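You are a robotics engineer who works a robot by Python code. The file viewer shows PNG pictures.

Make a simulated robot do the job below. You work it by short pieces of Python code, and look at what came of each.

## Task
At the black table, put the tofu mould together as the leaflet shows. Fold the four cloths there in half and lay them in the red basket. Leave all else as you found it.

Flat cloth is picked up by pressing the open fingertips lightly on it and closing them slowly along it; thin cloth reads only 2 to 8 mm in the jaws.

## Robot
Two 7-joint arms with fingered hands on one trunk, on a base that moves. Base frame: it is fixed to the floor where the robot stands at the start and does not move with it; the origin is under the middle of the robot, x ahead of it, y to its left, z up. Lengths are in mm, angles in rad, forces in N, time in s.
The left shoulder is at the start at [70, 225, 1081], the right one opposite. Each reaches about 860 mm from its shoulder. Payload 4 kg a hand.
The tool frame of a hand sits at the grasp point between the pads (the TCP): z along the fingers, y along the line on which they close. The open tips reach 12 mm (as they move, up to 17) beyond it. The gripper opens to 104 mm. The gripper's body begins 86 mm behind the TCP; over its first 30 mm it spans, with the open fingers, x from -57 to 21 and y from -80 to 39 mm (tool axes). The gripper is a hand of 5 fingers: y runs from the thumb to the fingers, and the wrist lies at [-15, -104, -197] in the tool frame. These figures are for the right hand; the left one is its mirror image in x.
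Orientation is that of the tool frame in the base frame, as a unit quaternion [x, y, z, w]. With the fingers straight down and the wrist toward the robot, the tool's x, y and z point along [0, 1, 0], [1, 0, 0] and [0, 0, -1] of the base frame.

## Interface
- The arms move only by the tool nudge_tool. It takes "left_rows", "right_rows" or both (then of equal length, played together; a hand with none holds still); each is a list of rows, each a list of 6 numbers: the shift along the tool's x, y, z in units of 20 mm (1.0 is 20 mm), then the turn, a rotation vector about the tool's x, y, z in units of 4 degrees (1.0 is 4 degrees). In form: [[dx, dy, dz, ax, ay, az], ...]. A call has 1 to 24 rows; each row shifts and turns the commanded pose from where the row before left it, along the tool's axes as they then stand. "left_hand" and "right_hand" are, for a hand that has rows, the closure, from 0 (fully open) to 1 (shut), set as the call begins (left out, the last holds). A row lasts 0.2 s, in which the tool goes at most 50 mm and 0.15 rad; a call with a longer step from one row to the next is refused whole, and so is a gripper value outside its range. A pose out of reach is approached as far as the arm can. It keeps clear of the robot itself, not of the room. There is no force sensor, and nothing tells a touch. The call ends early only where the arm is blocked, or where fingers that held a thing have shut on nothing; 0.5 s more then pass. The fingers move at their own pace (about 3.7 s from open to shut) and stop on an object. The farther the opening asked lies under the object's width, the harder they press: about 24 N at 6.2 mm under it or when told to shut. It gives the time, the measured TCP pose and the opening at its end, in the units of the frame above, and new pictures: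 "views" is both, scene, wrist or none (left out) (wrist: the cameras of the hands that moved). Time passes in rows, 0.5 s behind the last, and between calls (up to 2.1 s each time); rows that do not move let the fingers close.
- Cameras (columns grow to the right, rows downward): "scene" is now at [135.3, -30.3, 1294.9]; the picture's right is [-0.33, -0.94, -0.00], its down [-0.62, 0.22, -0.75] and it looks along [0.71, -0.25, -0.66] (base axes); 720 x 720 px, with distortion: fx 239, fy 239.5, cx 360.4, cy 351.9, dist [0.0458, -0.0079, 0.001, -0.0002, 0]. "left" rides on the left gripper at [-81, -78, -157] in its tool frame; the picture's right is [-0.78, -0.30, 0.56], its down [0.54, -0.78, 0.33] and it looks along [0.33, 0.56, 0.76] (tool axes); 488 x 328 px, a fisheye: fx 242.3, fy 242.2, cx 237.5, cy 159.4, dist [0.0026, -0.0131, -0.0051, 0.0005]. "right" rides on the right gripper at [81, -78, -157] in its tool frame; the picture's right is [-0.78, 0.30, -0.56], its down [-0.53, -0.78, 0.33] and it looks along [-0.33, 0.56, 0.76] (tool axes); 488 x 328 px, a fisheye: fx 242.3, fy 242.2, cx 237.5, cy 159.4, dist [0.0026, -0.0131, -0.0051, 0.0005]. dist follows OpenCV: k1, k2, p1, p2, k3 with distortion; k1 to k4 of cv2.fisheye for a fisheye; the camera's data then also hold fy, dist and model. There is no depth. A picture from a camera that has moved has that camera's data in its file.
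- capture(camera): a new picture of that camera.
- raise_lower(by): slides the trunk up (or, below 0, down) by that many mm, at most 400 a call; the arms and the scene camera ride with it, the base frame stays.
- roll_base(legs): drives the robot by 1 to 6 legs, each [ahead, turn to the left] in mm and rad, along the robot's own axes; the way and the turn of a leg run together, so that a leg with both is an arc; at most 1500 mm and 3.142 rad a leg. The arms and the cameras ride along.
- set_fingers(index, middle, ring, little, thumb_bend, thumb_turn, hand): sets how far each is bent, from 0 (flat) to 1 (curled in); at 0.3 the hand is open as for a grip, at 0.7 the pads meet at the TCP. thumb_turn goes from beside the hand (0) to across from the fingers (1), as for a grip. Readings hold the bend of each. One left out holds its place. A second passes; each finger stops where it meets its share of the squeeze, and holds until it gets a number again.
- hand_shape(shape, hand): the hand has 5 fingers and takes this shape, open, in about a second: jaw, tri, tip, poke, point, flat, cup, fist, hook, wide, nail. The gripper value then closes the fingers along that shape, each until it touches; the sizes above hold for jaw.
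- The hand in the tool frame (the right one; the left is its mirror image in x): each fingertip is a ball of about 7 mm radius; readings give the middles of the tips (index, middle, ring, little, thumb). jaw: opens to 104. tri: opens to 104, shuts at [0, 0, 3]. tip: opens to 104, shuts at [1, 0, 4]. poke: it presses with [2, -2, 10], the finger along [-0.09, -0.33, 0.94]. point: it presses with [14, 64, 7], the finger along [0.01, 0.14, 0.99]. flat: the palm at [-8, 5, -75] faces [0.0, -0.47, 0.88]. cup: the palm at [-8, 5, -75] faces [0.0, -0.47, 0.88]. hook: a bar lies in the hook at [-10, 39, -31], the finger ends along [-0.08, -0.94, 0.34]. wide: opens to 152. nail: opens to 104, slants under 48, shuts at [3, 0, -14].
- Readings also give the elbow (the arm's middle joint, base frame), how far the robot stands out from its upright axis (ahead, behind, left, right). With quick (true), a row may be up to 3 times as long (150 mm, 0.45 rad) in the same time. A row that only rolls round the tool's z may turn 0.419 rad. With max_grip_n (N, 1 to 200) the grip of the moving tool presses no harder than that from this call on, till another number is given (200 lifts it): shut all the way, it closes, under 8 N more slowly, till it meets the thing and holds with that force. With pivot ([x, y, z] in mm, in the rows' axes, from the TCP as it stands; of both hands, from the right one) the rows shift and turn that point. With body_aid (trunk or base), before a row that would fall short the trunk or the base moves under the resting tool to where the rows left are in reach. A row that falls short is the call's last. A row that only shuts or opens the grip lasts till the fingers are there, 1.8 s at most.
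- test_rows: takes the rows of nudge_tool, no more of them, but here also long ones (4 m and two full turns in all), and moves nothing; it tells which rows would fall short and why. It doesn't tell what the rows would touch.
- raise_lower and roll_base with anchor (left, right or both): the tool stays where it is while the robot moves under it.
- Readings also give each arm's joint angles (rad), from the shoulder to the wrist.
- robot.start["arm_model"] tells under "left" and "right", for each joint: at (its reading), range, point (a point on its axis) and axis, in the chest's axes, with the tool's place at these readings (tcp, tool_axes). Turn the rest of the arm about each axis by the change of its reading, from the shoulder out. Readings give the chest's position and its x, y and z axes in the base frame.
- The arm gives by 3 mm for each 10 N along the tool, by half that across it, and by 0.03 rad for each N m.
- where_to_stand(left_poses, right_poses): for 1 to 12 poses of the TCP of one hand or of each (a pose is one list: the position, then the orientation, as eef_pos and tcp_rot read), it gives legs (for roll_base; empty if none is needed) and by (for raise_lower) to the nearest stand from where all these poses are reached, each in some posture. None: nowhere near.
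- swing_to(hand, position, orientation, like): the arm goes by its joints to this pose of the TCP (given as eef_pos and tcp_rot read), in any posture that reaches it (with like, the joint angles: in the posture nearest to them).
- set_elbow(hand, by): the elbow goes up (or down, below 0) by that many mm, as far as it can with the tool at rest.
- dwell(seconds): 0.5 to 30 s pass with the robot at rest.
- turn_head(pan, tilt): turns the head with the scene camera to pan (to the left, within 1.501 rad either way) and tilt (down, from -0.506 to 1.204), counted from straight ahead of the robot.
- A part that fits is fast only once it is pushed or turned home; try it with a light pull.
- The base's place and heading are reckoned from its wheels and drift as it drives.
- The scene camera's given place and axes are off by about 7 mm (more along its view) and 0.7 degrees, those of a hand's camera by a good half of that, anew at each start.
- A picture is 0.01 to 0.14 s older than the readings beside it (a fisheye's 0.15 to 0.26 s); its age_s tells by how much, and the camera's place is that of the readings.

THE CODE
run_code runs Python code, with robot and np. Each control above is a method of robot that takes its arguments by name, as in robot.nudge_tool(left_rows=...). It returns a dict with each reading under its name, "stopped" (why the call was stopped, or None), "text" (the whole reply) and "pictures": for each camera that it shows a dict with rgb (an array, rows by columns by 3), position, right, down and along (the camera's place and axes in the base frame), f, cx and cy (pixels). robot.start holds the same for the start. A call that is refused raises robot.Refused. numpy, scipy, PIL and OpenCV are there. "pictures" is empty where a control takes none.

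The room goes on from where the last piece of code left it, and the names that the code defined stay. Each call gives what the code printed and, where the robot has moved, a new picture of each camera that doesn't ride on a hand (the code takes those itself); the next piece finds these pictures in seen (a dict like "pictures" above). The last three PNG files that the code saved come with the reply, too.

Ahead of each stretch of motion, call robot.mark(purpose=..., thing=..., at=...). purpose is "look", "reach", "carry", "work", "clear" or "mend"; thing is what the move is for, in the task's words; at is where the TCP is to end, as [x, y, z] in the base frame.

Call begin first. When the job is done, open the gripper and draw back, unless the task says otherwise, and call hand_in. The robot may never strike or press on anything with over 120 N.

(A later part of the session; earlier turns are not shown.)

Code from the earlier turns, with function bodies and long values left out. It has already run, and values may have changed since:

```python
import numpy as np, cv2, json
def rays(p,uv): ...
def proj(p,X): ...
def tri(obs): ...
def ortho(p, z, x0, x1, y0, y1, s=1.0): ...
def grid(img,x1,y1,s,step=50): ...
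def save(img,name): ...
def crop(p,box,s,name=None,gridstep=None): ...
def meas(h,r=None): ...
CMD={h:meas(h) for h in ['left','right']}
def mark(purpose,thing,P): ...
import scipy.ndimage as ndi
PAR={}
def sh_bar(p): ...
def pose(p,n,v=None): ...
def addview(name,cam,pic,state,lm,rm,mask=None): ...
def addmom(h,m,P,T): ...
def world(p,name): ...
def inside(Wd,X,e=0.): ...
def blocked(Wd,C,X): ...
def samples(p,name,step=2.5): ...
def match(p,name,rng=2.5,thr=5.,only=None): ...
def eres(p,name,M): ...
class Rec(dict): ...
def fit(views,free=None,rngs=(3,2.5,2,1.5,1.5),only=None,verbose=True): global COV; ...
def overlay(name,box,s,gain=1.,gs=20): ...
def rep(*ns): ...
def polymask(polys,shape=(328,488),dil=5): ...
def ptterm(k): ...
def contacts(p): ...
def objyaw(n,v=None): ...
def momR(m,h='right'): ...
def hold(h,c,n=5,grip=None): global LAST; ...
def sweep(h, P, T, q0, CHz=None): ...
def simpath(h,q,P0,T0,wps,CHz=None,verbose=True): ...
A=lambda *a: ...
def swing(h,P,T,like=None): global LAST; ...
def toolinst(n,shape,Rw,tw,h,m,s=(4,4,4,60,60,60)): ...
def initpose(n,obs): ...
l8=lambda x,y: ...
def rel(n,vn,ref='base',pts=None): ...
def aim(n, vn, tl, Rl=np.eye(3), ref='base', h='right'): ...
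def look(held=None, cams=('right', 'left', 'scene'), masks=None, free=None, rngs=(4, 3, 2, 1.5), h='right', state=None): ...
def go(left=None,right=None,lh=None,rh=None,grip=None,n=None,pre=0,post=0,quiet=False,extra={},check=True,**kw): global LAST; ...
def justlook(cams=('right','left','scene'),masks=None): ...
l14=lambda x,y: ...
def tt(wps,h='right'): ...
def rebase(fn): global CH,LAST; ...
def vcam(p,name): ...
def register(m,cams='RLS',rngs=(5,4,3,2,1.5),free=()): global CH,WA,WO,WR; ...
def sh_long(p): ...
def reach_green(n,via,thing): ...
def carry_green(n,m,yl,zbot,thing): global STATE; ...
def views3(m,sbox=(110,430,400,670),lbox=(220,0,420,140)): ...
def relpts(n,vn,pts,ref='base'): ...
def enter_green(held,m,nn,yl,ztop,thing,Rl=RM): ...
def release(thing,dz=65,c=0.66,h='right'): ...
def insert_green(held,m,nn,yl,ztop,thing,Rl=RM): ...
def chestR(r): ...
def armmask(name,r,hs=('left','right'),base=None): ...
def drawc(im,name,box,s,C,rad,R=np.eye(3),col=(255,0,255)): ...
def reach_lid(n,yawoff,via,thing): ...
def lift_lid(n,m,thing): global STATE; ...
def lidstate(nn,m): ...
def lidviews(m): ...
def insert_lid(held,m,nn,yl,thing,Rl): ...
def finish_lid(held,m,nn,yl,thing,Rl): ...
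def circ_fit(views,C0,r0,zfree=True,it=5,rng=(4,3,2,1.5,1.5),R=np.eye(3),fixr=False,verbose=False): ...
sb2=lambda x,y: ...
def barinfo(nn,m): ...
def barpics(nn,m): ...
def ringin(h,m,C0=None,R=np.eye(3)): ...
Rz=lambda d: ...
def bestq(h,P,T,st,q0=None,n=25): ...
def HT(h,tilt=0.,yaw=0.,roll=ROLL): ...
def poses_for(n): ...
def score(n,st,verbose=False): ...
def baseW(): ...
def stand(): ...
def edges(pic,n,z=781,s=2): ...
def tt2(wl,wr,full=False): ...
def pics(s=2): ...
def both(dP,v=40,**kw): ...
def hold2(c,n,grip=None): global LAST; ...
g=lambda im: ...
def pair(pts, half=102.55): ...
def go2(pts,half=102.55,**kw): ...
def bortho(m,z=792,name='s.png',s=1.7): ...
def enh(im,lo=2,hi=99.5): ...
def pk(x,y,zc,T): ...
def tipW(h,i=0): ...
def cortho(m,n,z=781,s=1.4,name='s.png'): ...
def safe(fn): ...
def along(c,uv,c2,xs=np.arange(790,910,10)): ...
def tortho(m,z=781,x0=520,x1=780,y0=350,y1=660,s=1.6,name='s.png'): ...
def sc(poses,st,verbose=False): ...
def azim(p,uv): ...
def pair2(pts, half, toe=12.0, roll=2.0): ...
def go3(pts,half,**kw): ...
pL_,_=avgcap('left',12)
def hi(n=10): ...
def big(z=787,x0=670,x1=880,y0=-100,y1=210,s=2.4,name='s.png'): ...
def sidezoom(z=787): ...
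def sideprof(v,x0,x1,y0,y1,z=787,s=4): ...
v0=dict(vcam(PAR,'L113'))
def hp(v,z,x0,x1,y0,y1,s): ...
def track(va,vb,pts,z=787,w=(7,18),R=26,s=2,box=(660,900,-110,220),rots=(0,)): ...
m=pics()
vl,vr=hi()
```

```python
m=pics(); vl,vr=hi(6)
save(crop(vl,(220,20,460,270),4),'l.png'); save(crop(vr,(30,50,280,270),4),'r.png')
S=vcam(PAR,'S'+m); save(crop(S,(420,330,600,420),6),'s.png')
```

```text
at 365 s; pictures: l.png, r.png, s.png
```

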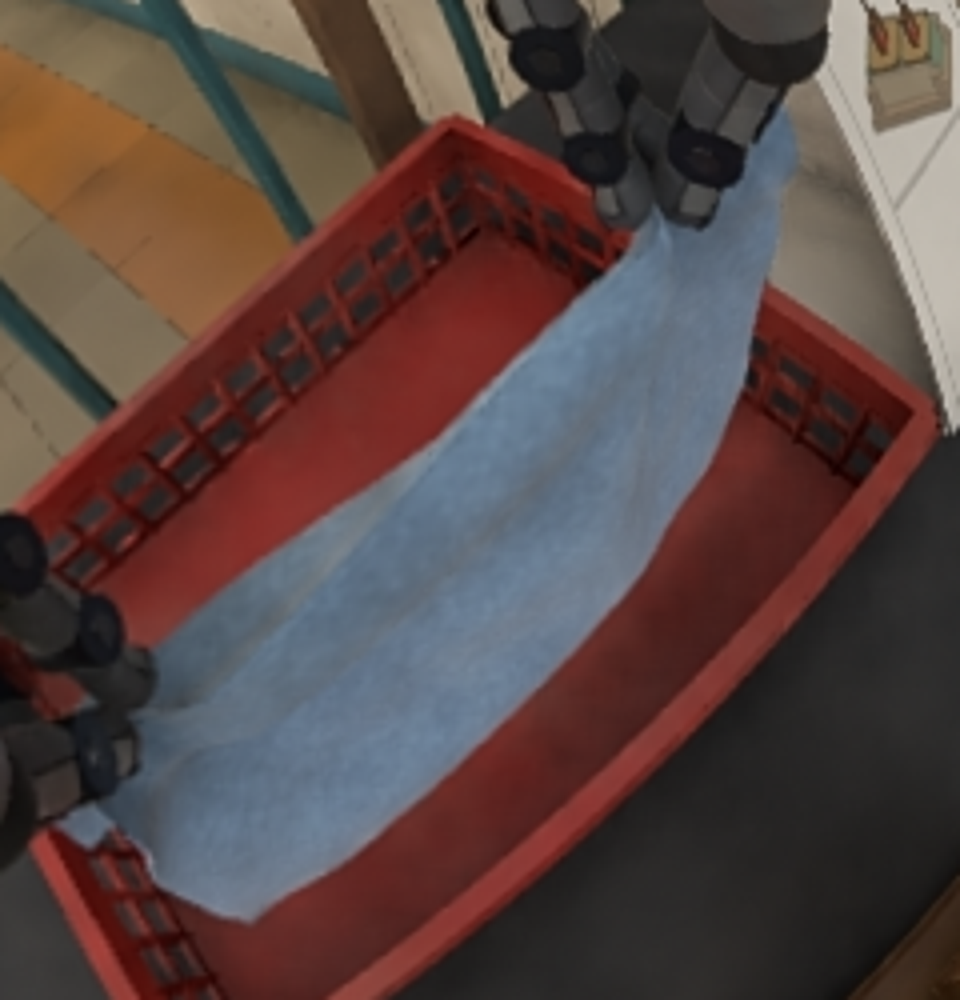

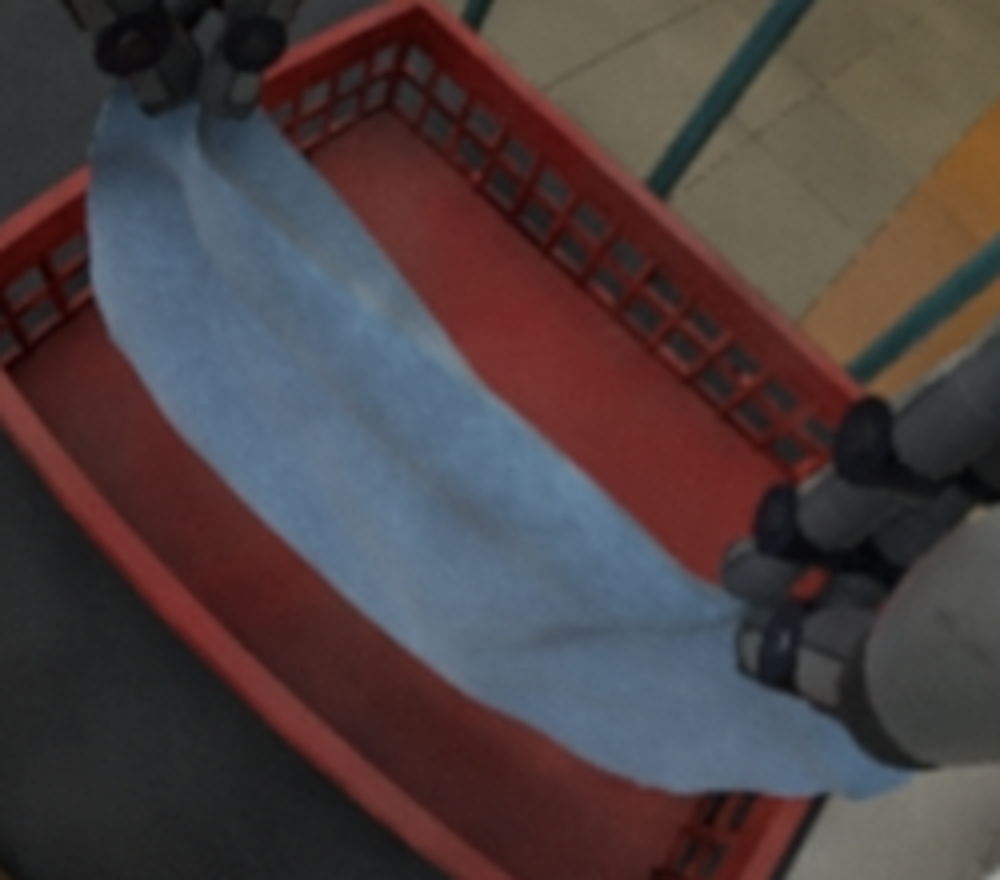

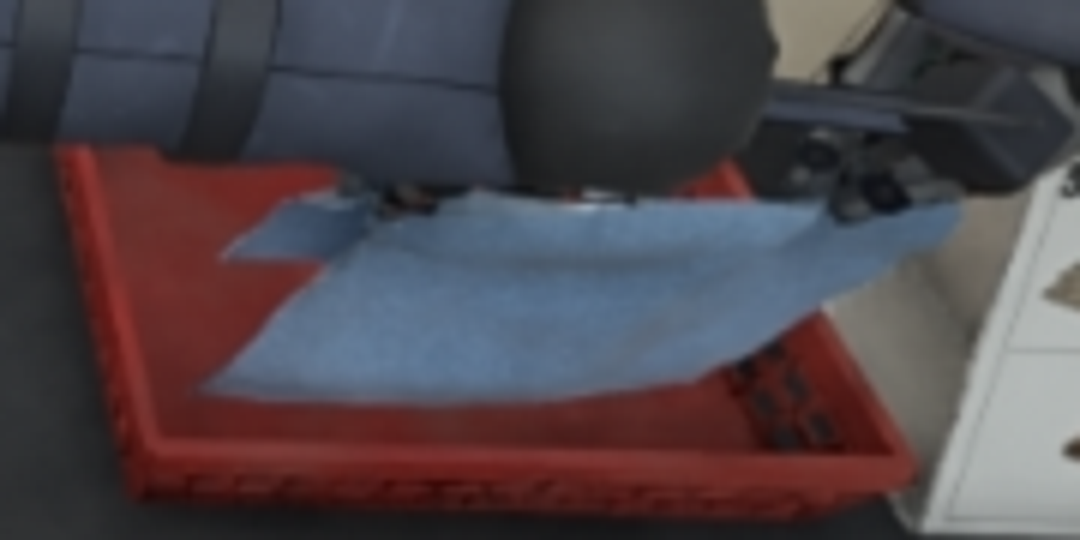

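```python
print(tri([(vl,(283,250)),(S,(453.3,394.7))]))
print(tri([(vl,(243.7,231.3)),(S,(456.7,373.3))]))
print(tri([(vr,(30+650/4,50+790/4)),(S,(420+695/6,330+380/6))]))
```

```text
(array([689.3, 181. , 812.9]), [array([0.2, 0.1]), array([-0. , -0.1])])
(array([710.8, 187.8, 888.6]), [array([0.1, 0.1]), array([-0., -0.])])
(array([712.9, -67.7, 792.7]), [array([ 0. , -0.3]), array([0.1, 0.1])])
at 365 s; pictures: none, as the robot has not moved
```

```python
mark('mend','blue cloth',A(826,60,832))
go3([(700,62,955,-5,0,12),(724,62,933,-7,0,16),(770,61,892,-12,0,20),(808,60,852,-16,0,20),(826,60,832,-18,0,16)],88.5,post=2)
m=pics(); vl,vr=hi(4)
big(x0=640,x1=850)
```

```text
t 368.1 stopped None
left P [825.3 147.7 831.9] err [-0.7 -0.8 -0.1] rot err(deg,W) [0.1, 0.17, 0.18] open 0.0 q [1.12, -0.14, -1.65, 0.77, 0.22, -0.95, 1.6] elbow [ 579.  484. 1090.]
right P [826.6 -27.9 831.7] err [ 0.6  0.6 -0.3] rot err(deg,W) [0.02, -0.25, 0.19] open 0.0 q [1.08, 0.45, -1.23, 0.52, 2.19, -0.56, -1.13] elbow [ 400.    7. 1092.]
at 368 s; pictures: scene, l.png, r.png, s.png
```

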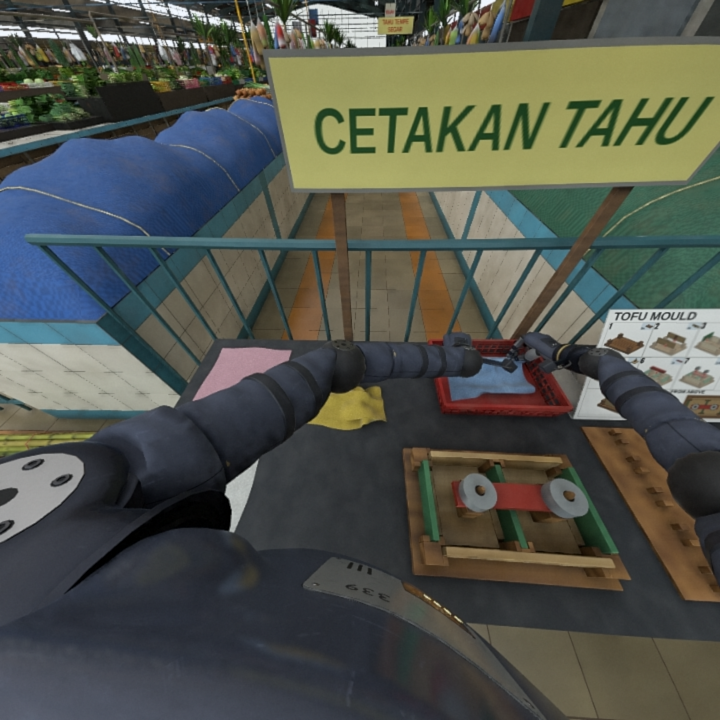

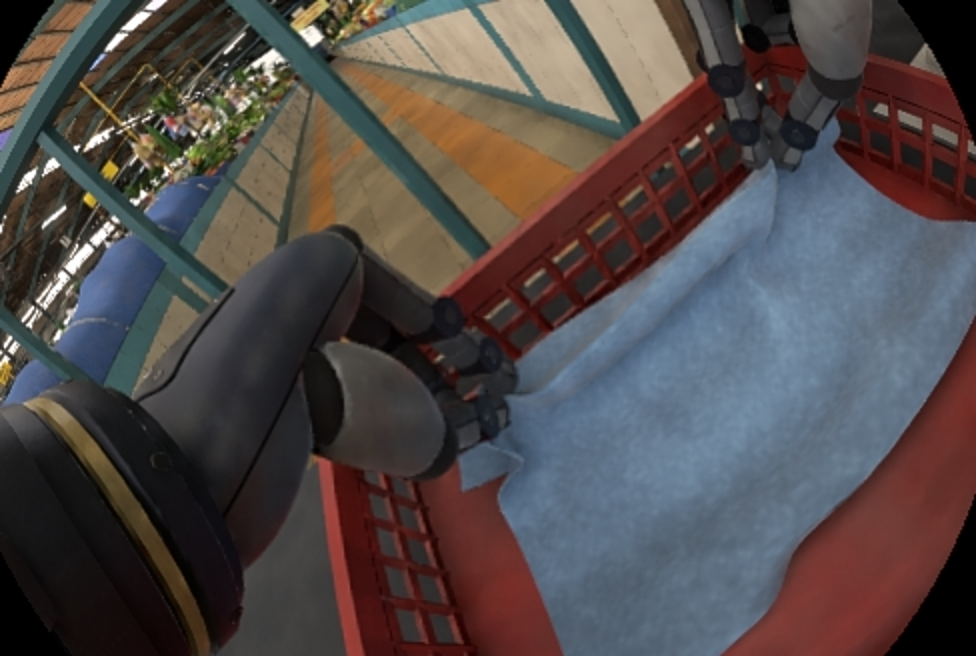

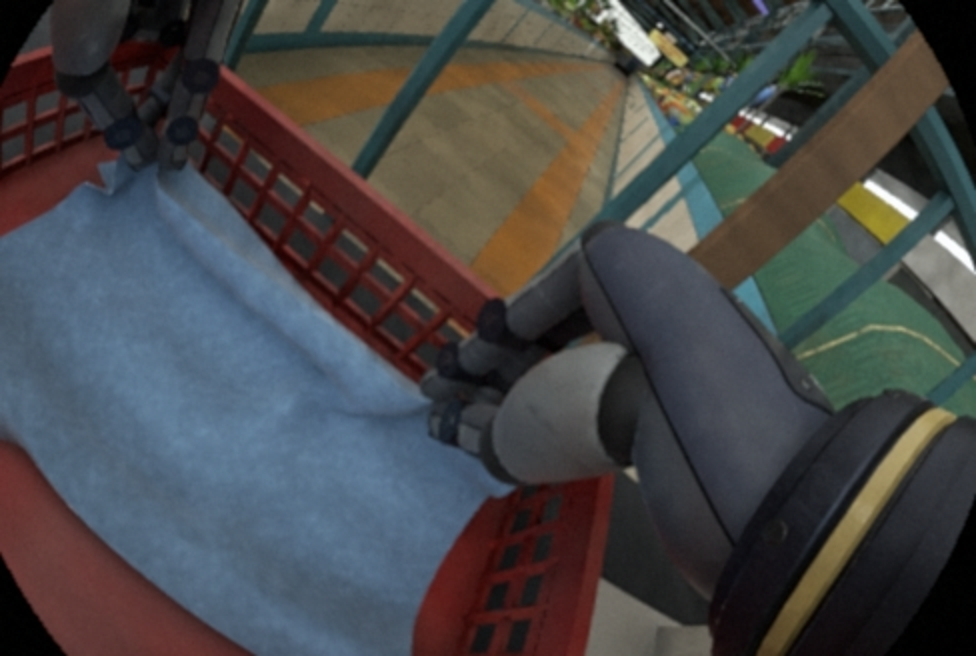

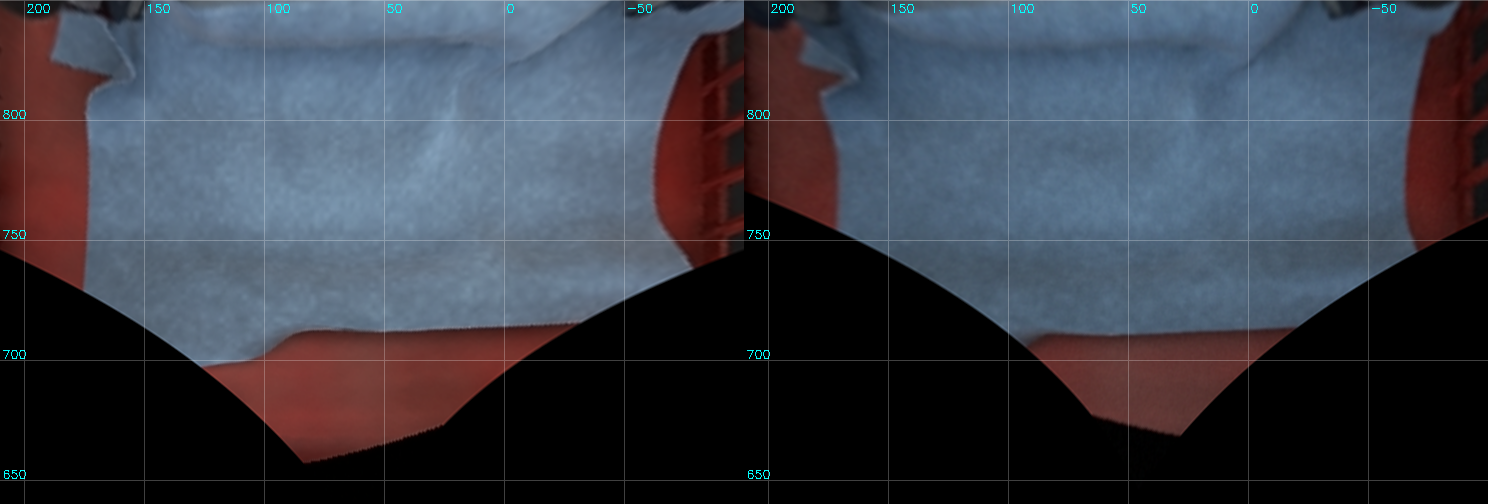

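```python
mark('mend','blue cloth',A(688,60,992))
go3([(770,61,895,-12,0,30),(700,62,965,-6,0,30),(688,62,992,-6,-3,20)],88.5,post=4)
m=pics(); vl,vr=hi(4)
S=vcam(PAR,'S'+m); save(crop(S,(420,330,600,420),6),'s.png')
```

```text
t 370.8 stopped None
left P [691.4 149.2 992.1] err [-1.3 -1.2  0.1] rot err(deg,W) [0.19, -0.03, 0.07] open 0.0 q [1.34, -0.01, -1.47, 1.46, 0.59, -1.53, 1.49] elbow [ 621.  514. 1158.]
right P [683.4 -26.1 991.8] err [ 0.1  0.3 -0.2] rot err(deg,W) [-0.02, 0.02, 0.14] open 0.0 q [1.61, 1.06, -1.8, 1.57, 1.65, -0.63, -0.01] elbow [ 263. -109. 1234.]
at 372 s; pictures: scene, l.png, r.png, s.png
```

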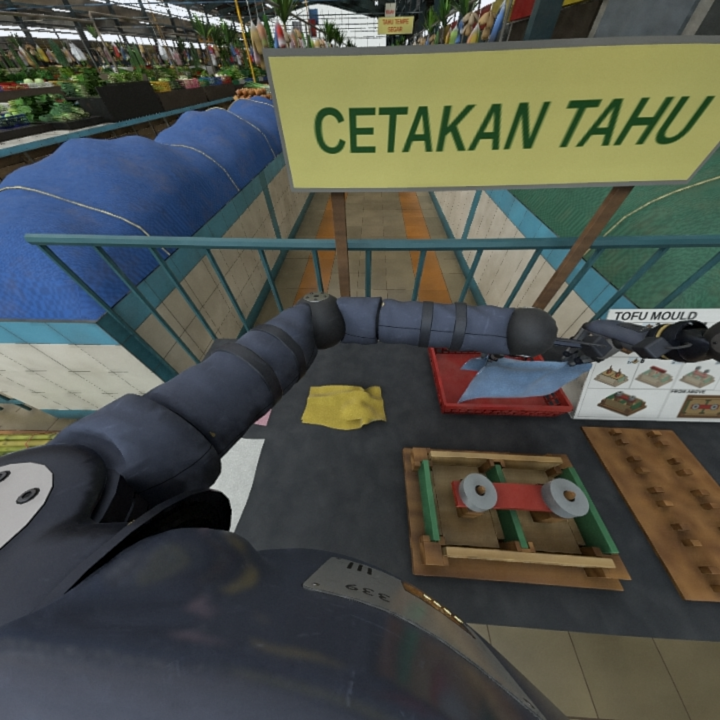

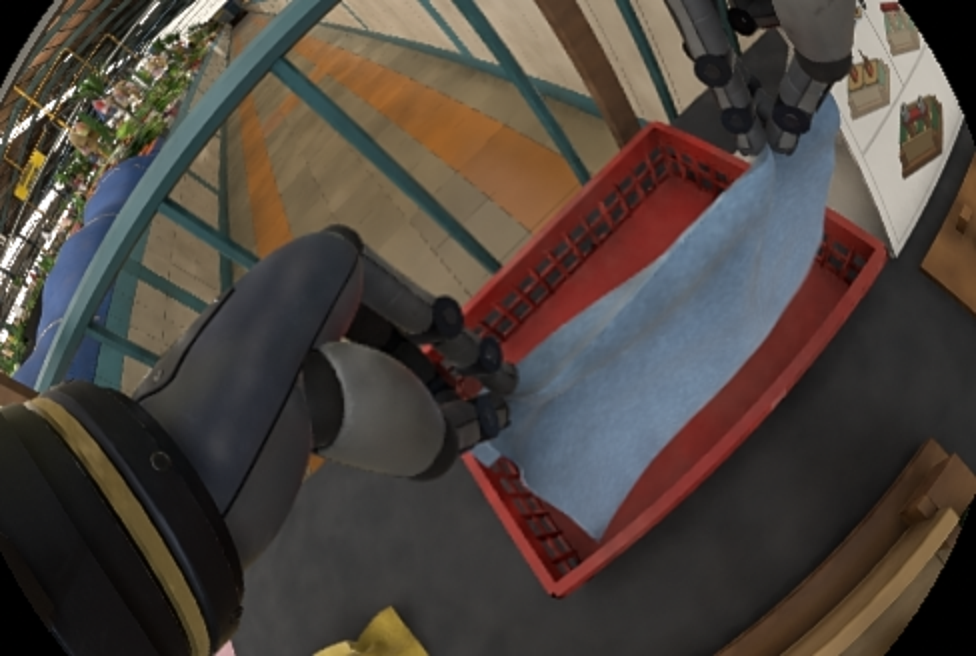

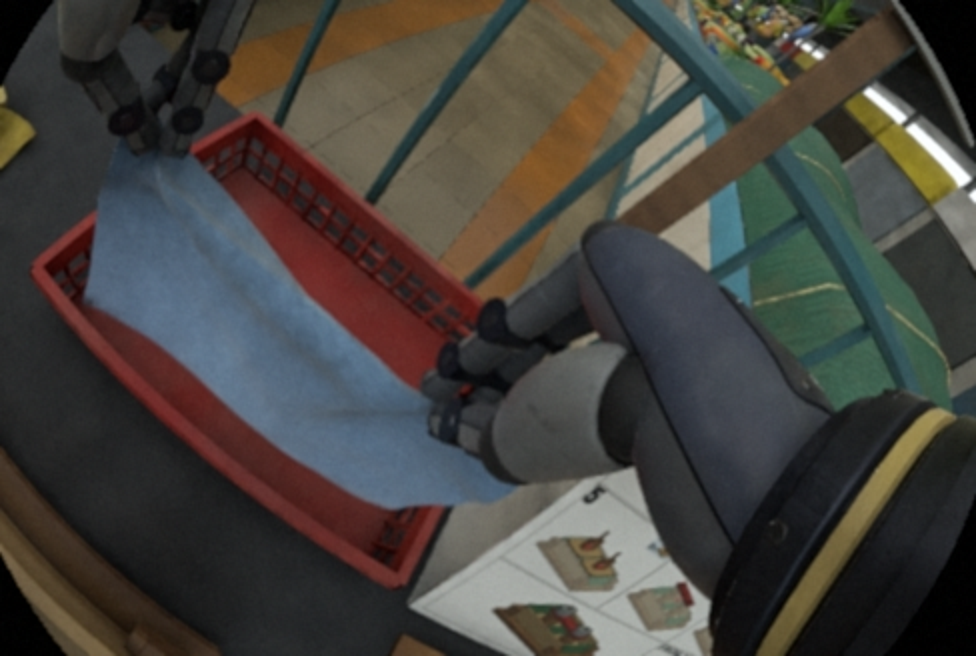

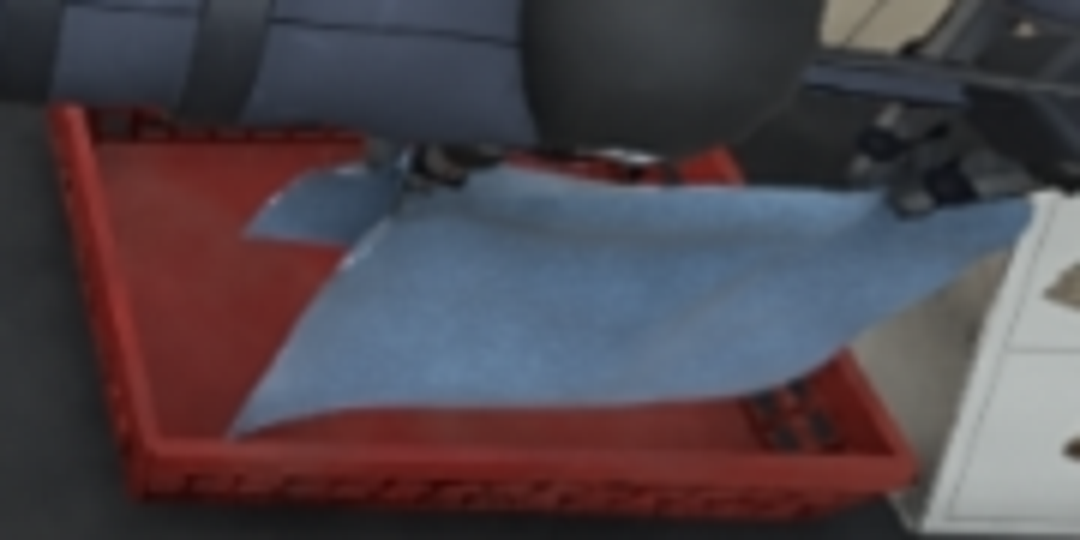

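```python
m=pics(); vl,vr=hi(4); S=vcam(PAR,'S'+m); save(crop(S,(420,330,600,420),6),'s.png')
def bluemask(v):
    im=ndi.gaussian_filter(v['rgb'].astype(float),(0.7,0.7,0)); return im[...,2]-im[...,0]
def edge3d(va,vb,uvs,maskfn,zr=(780,900)):
    # follow each ray of va and find where it crosses the cloth's outline in vb
    out=[]; d=maskfn(vb)
    for uv in uvs:
        r=rays(va,[uv])[0]; zs=np.arange(zr[0],zr[1],1.); X=va['position']+((zs-va['position'][2])/r[2])[:,None]*r
        p=proj(vb,X); val=ndi.map_coordinates(d,[p[:,1],p[:,0]],order=1); k=np.nonzero(np.diff(np.sign(val)))[0]
        out.append([X[i].round() for i in k])
    return out
dS=bluemask(S); uvs=[]
for u in range(462,560,12):
    col_=dS[380:415,u]; k=np.nonzero((col_[:-1]>0)&(col_[1:]<=0))[0]
    if len(k): uvs.append((u,380+k[0]+col_[k[0]]/(col_[k[0]]-col_[k[0]+1])))
for uv,o in zip(uvs,edge3d(S,vl,uvs,bluemask)): print(np.round(uv,1),o)
```

```text
[462.  400.6] [array([664., 166., 824.])]
[474.  397.9] [array([675., 129., 821.])]
[486.  396.9] [array([679.,  96., 822.])]
[498. 397.] [array([678.,  65., 826.])]
[510.  396.8] [array([675.,  37., 833.])]
[522.  396.5] [array([676.,   7., 835.])]
[534.  395.5] [array([680., -26., 835.])]
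[546.  395.5] [array([692., -73., 816.])]
[558.  388.7] [array([688., -77., 860.])]
at 372 s; pictures: l.png, r.png, s.png
```

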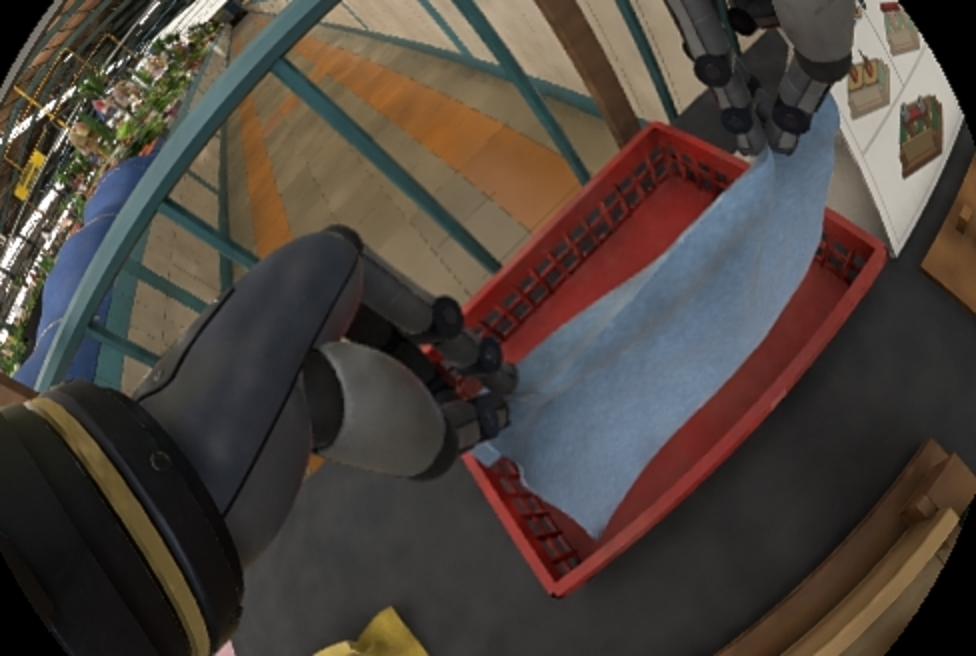

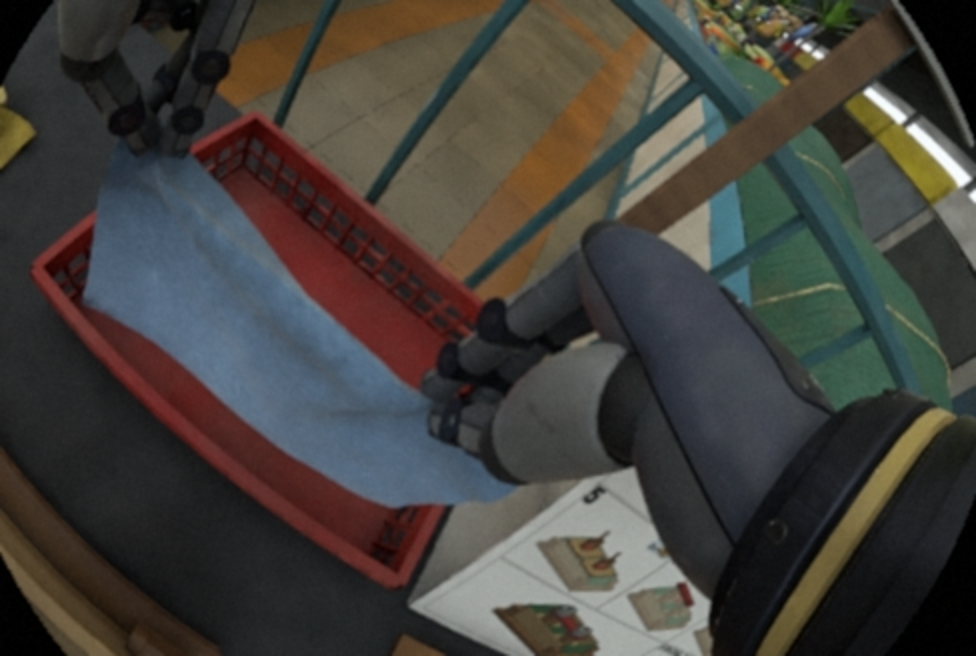

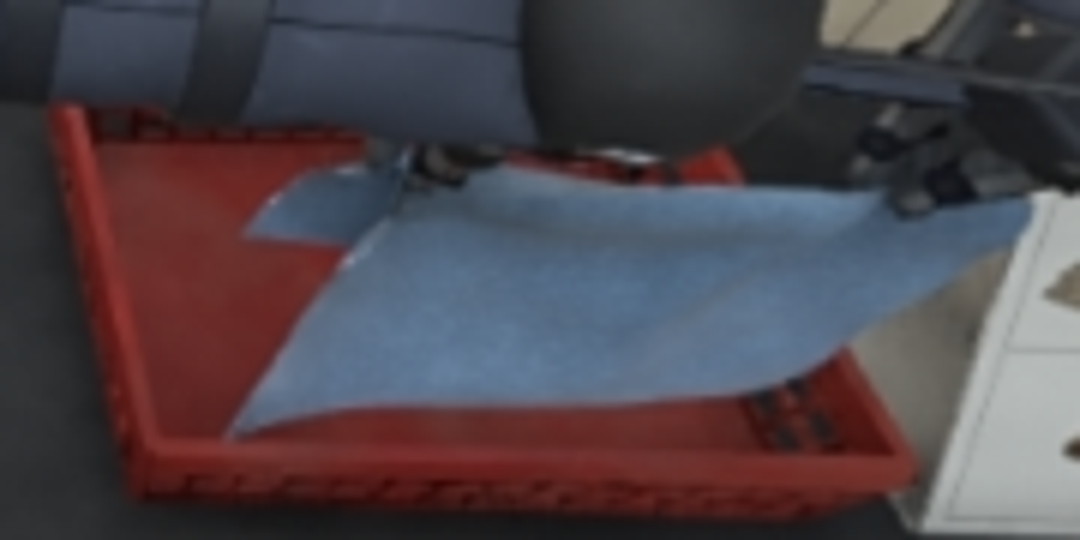

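```python
mark('mend','blue cloth',A(765,62,918))
go3([(698,63,962,-6,-2,14),(728,63,946,-8,-1,12),(765,63,918,-11,0,16)],88.5,post=2)
m=pics(); vl,vr=hi(4); big(x0=640,x1=850)
```

```text
t 374.3 stopped None
left P [764.4 150.9 918.3] err [-0.6 -0.6  0.3] rot err(deg,W) [0.1, 0.12, 0.3] open 0.0 q [1.25, -0.02, -1.56, 1.2, 0.43, -1.29, 1.52] elbow [ 611.  514. 1128.]
right P [765.5 -24.4 917.3] err [ 0.5  1.1 -0.7] rot err(deg,W) [0.03, 0.02, 0.13] open 0.0 q [1.35, 0.8, -1.66, 1.16, 1.9, -0.49, -0.42] elbow [ 337.  -75. 1178.]
at 375 s; pictures: scene, l.png, r.png, s.png
```

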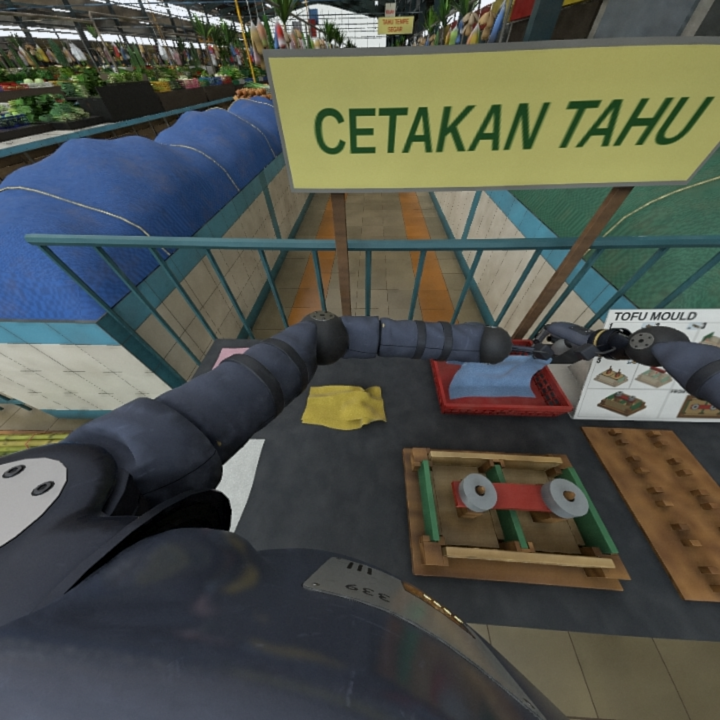

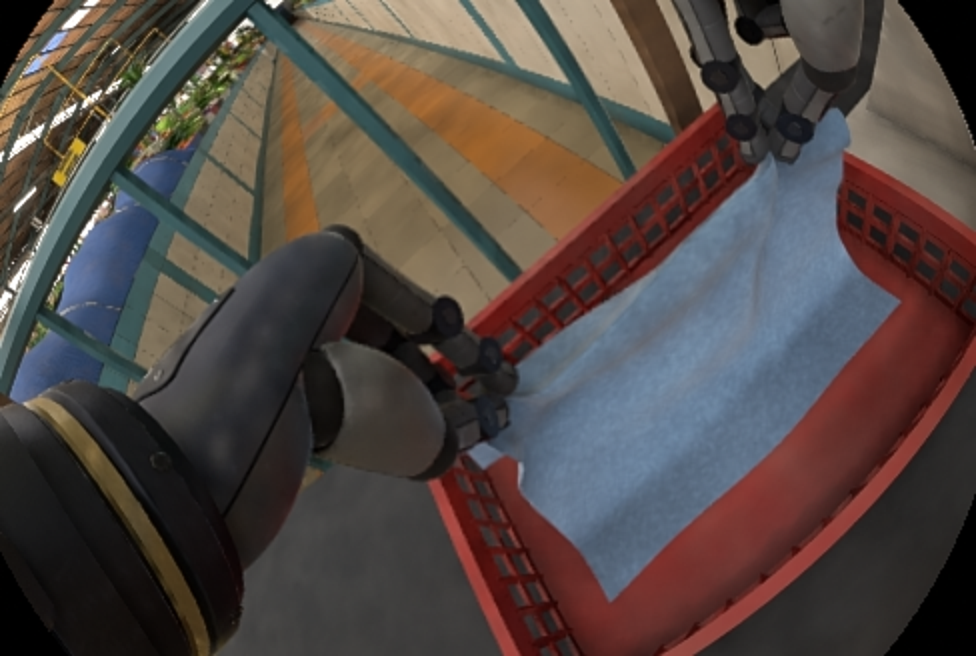

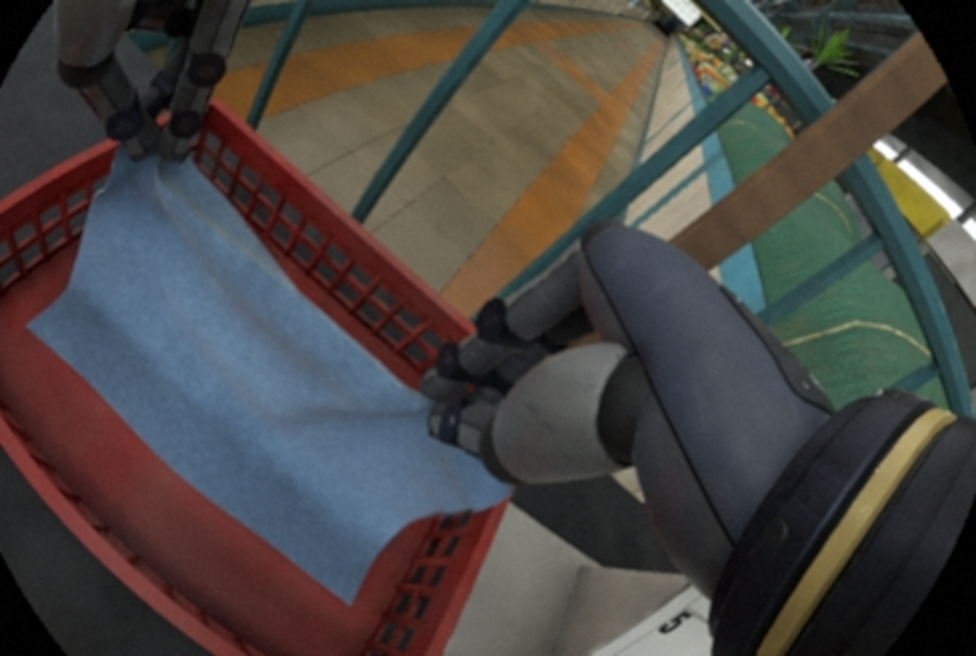

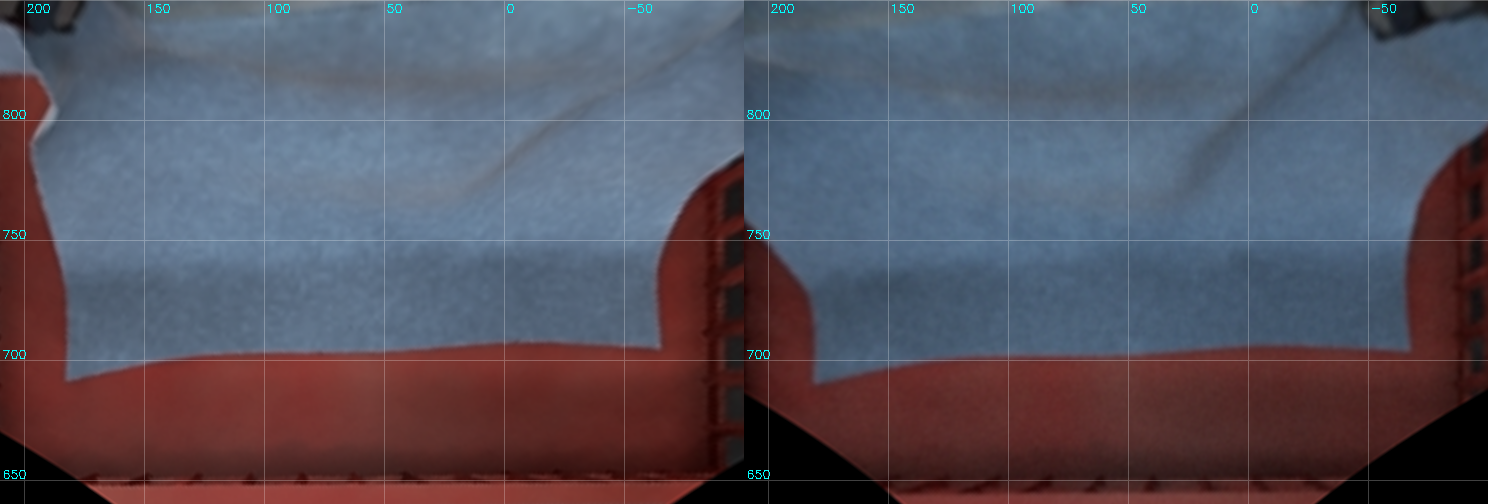

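```python
mark('mend','blue cloth',A(826,62,828))
go3([(800,62,880,-14,0,20),(822,62,845,-17,0,18),(826,62,828,-18,0,12)],88.5)
r=hold2(0.66,6)
if r['stopped']:
    for h in ('left','right'): CMD[h]=meas(h)
mark('mend','blue cloth',A(735,58,850))
go3([(820,62,862,-16,0,16)],88.5,post=1)
m=pics()
```

```text
t 377.2 stopped None
left P [825.1 149.5 828.5] err [-0.9 -1.   0.5] rot err(deg,W) [0.12, -0.1, 0.12] open 0.0 q [1.12, -0.13, -1.66, 0.78, 0.21, -0.95, 1.61] elbow [ 580.  486. 1088.]
right P [825.8 -25.4 827.6] err [-0.2  1.1 -0.4] rot err(deg,W) [-0.23, 0.01, 0.23] open 0.0 q [1.07, 0.44, -1.23, 0.53, 2.17, -0.55, -1.12] elbow [ 399.    7. 1089.]
t 379.3 stopped None
left P [826.1 150.5 827.7] err [ 0.1 -0.  -0.3] rot err(deg,W) [0.14, -0.09, 0.04] open 36.2 q [1.12, -0.13, -1.66, 0.78, 0.21, -0.94, 1.61] elbow [ 580.  487. 1088.]
right P [825.9 -26.  827.4] err [-0.1  0.5 -0.6] rot err(deg,W) [-0.31, 0.09, 0.22] open 34.5 q [1.07, 0.44, -1.23, 0.52, 2.17, -0.56, -1.13] elbow [ 400.    8. 1089.]
[[-8.8, 24.5, 3.9], [8.9, 23.4, 4.2], [25.2, -6.8, -54.7], [37.6, -8.6, -62.4], [1.1, -26.5, 3.7]] [[8.7, 24.0, 4.4], [-9.2, 24.8, 3.9], [-24.8, -6.6, -55.3], [-36.0, -8.3, -62.0], [0.4, -26.1, 3.4]]
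t 380.6 stopped None
left P [820.1 150.3 861.9] err [ 0.1 -0.2 -0.1] rot err(deg,W) [0.14, -0.05, 0.06] open 36.2 q [1.17, -0.08, -1.61, 0.91, 0.29, -1.04, 1.54] elbow [ 594.  499. 1103.]
right P [820.3 -26.4 861.9] err [ 0.3  0.1 -0.1] rot err(deg,W) [-0.02, 0.05, 0.07] open 34.5 q [1.16, 0.55, -1.4, 0.72, 2.13, -0.52, -0.89] elbow [ 387.  -22. 1117.]
at 381 s; pictures: scene, l.png, r.png
```

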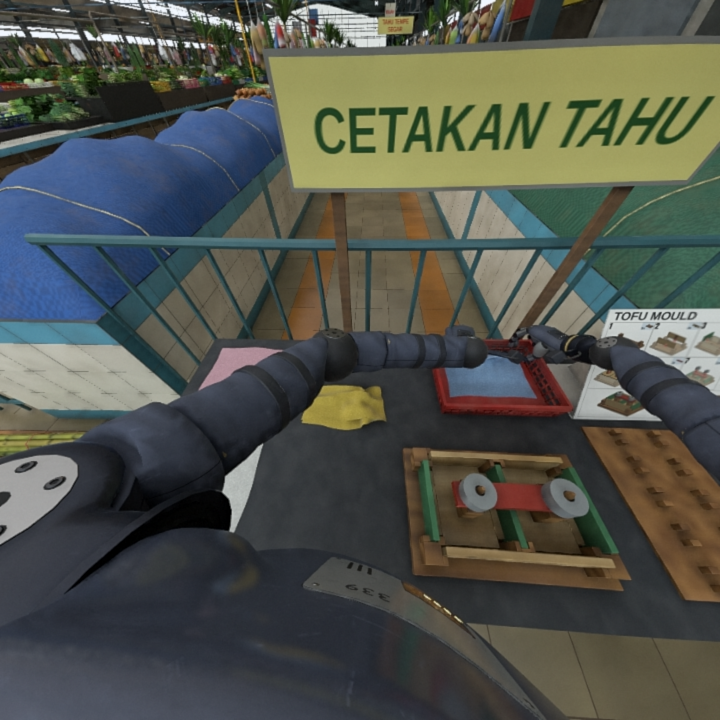

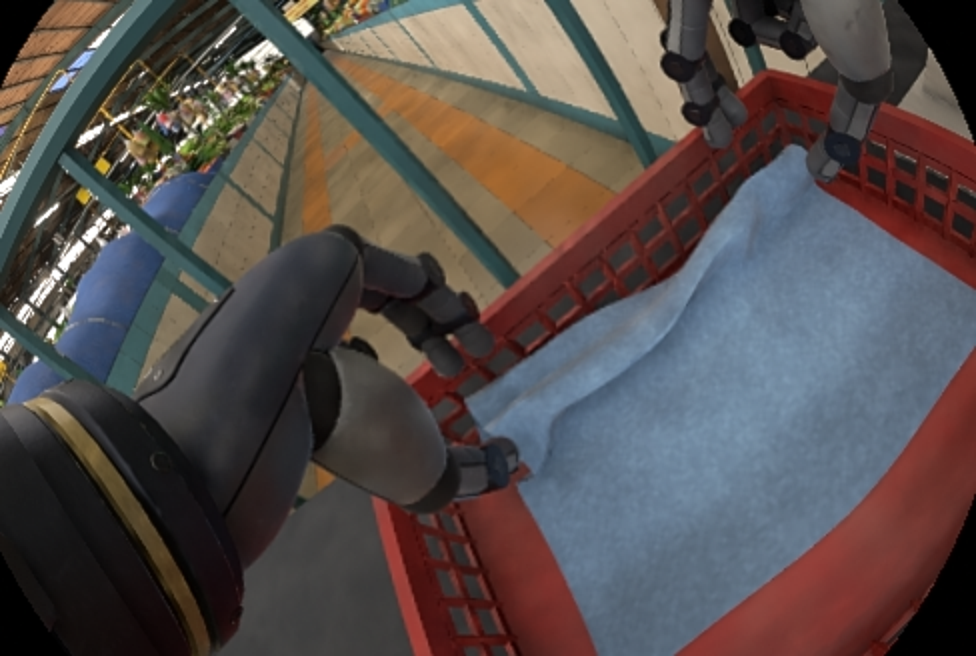

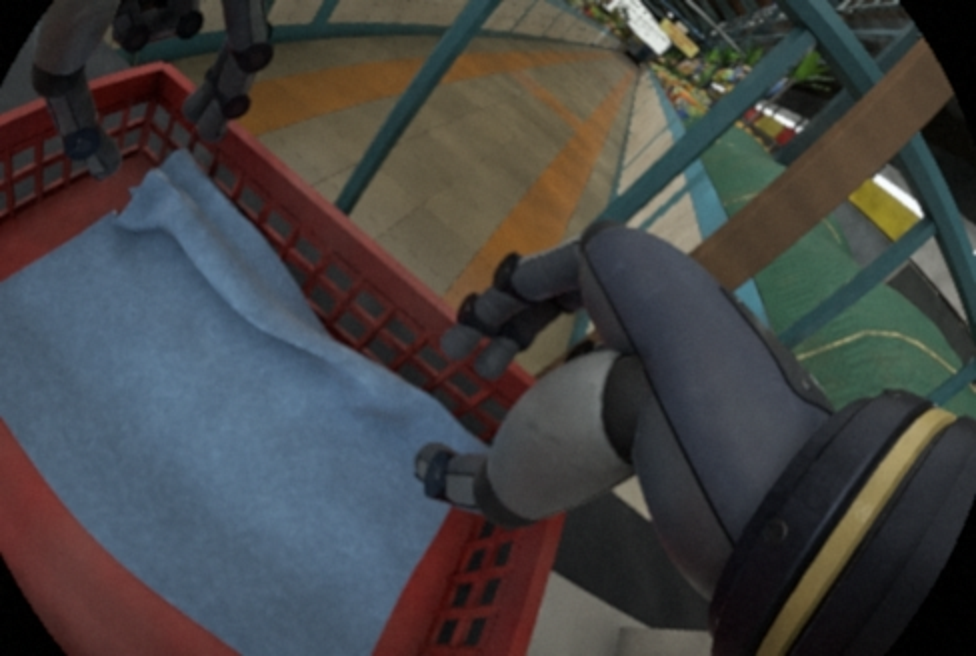

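```python
PLb=A(737,155,796.3); PRb=A(746,-37,796.3)
TLb=HT('left',-1,-13,3); TRb=HT('right',-1,15,3)
mark('mend','blue cloth',(PLb+PRb)/2)
go(left=[(PLb+A(12,0,40),TLb,30),(PLb+A(0,0,10),TLb,16),(PLb,TLb,6)],right=[(PRb+A(12,0,40),TRb,30),(PRb+A(0,0,10),TRb,16),(PRb,TRb,6)],lh=0.47,rh=0.47,post=2)
for h in ('left','right'): print(h,[tipW(h,i).round(1) for i in (0,1,4)])
m=pics(); vl,vr=hi(6); big(x0=660,x1=870); v_pre=(vl,vr)
```

```text
t 383.0 stopped None
left P [736.9 155.  796.8] err [-0.1  0.   0.5] rot err(deg,W) [0.24, 0.07, -0.07] open 54.2 q [1.08, -0.11, -1.59, 0.94, 0.47, -1.11, 1.46] elbow [ 577.  495. 1076.]
right P [746.3 -36.3 797. ] err [0.3 0.7 0.7] rot err(deg,W) [0.0, 0.05, 0.27] open 53.9 q [1.16, 0.61, -1.6, 0.79, 2.03, -0.6, -0.72] elbow [ 372.  -35. 1120.]
left [array([768.4, 138.7, 793.4]), array([772.1, 156.6, 793.1]), array([701.8, 162.8, 792.2])]
right [array([776.5, -19.1, 793.2]), array([780.8, -35.5, 793. ]), array([713.1, -45.2, 793.6])]
at 383 s; pictures: scene, l.png, r.png, s.png
```

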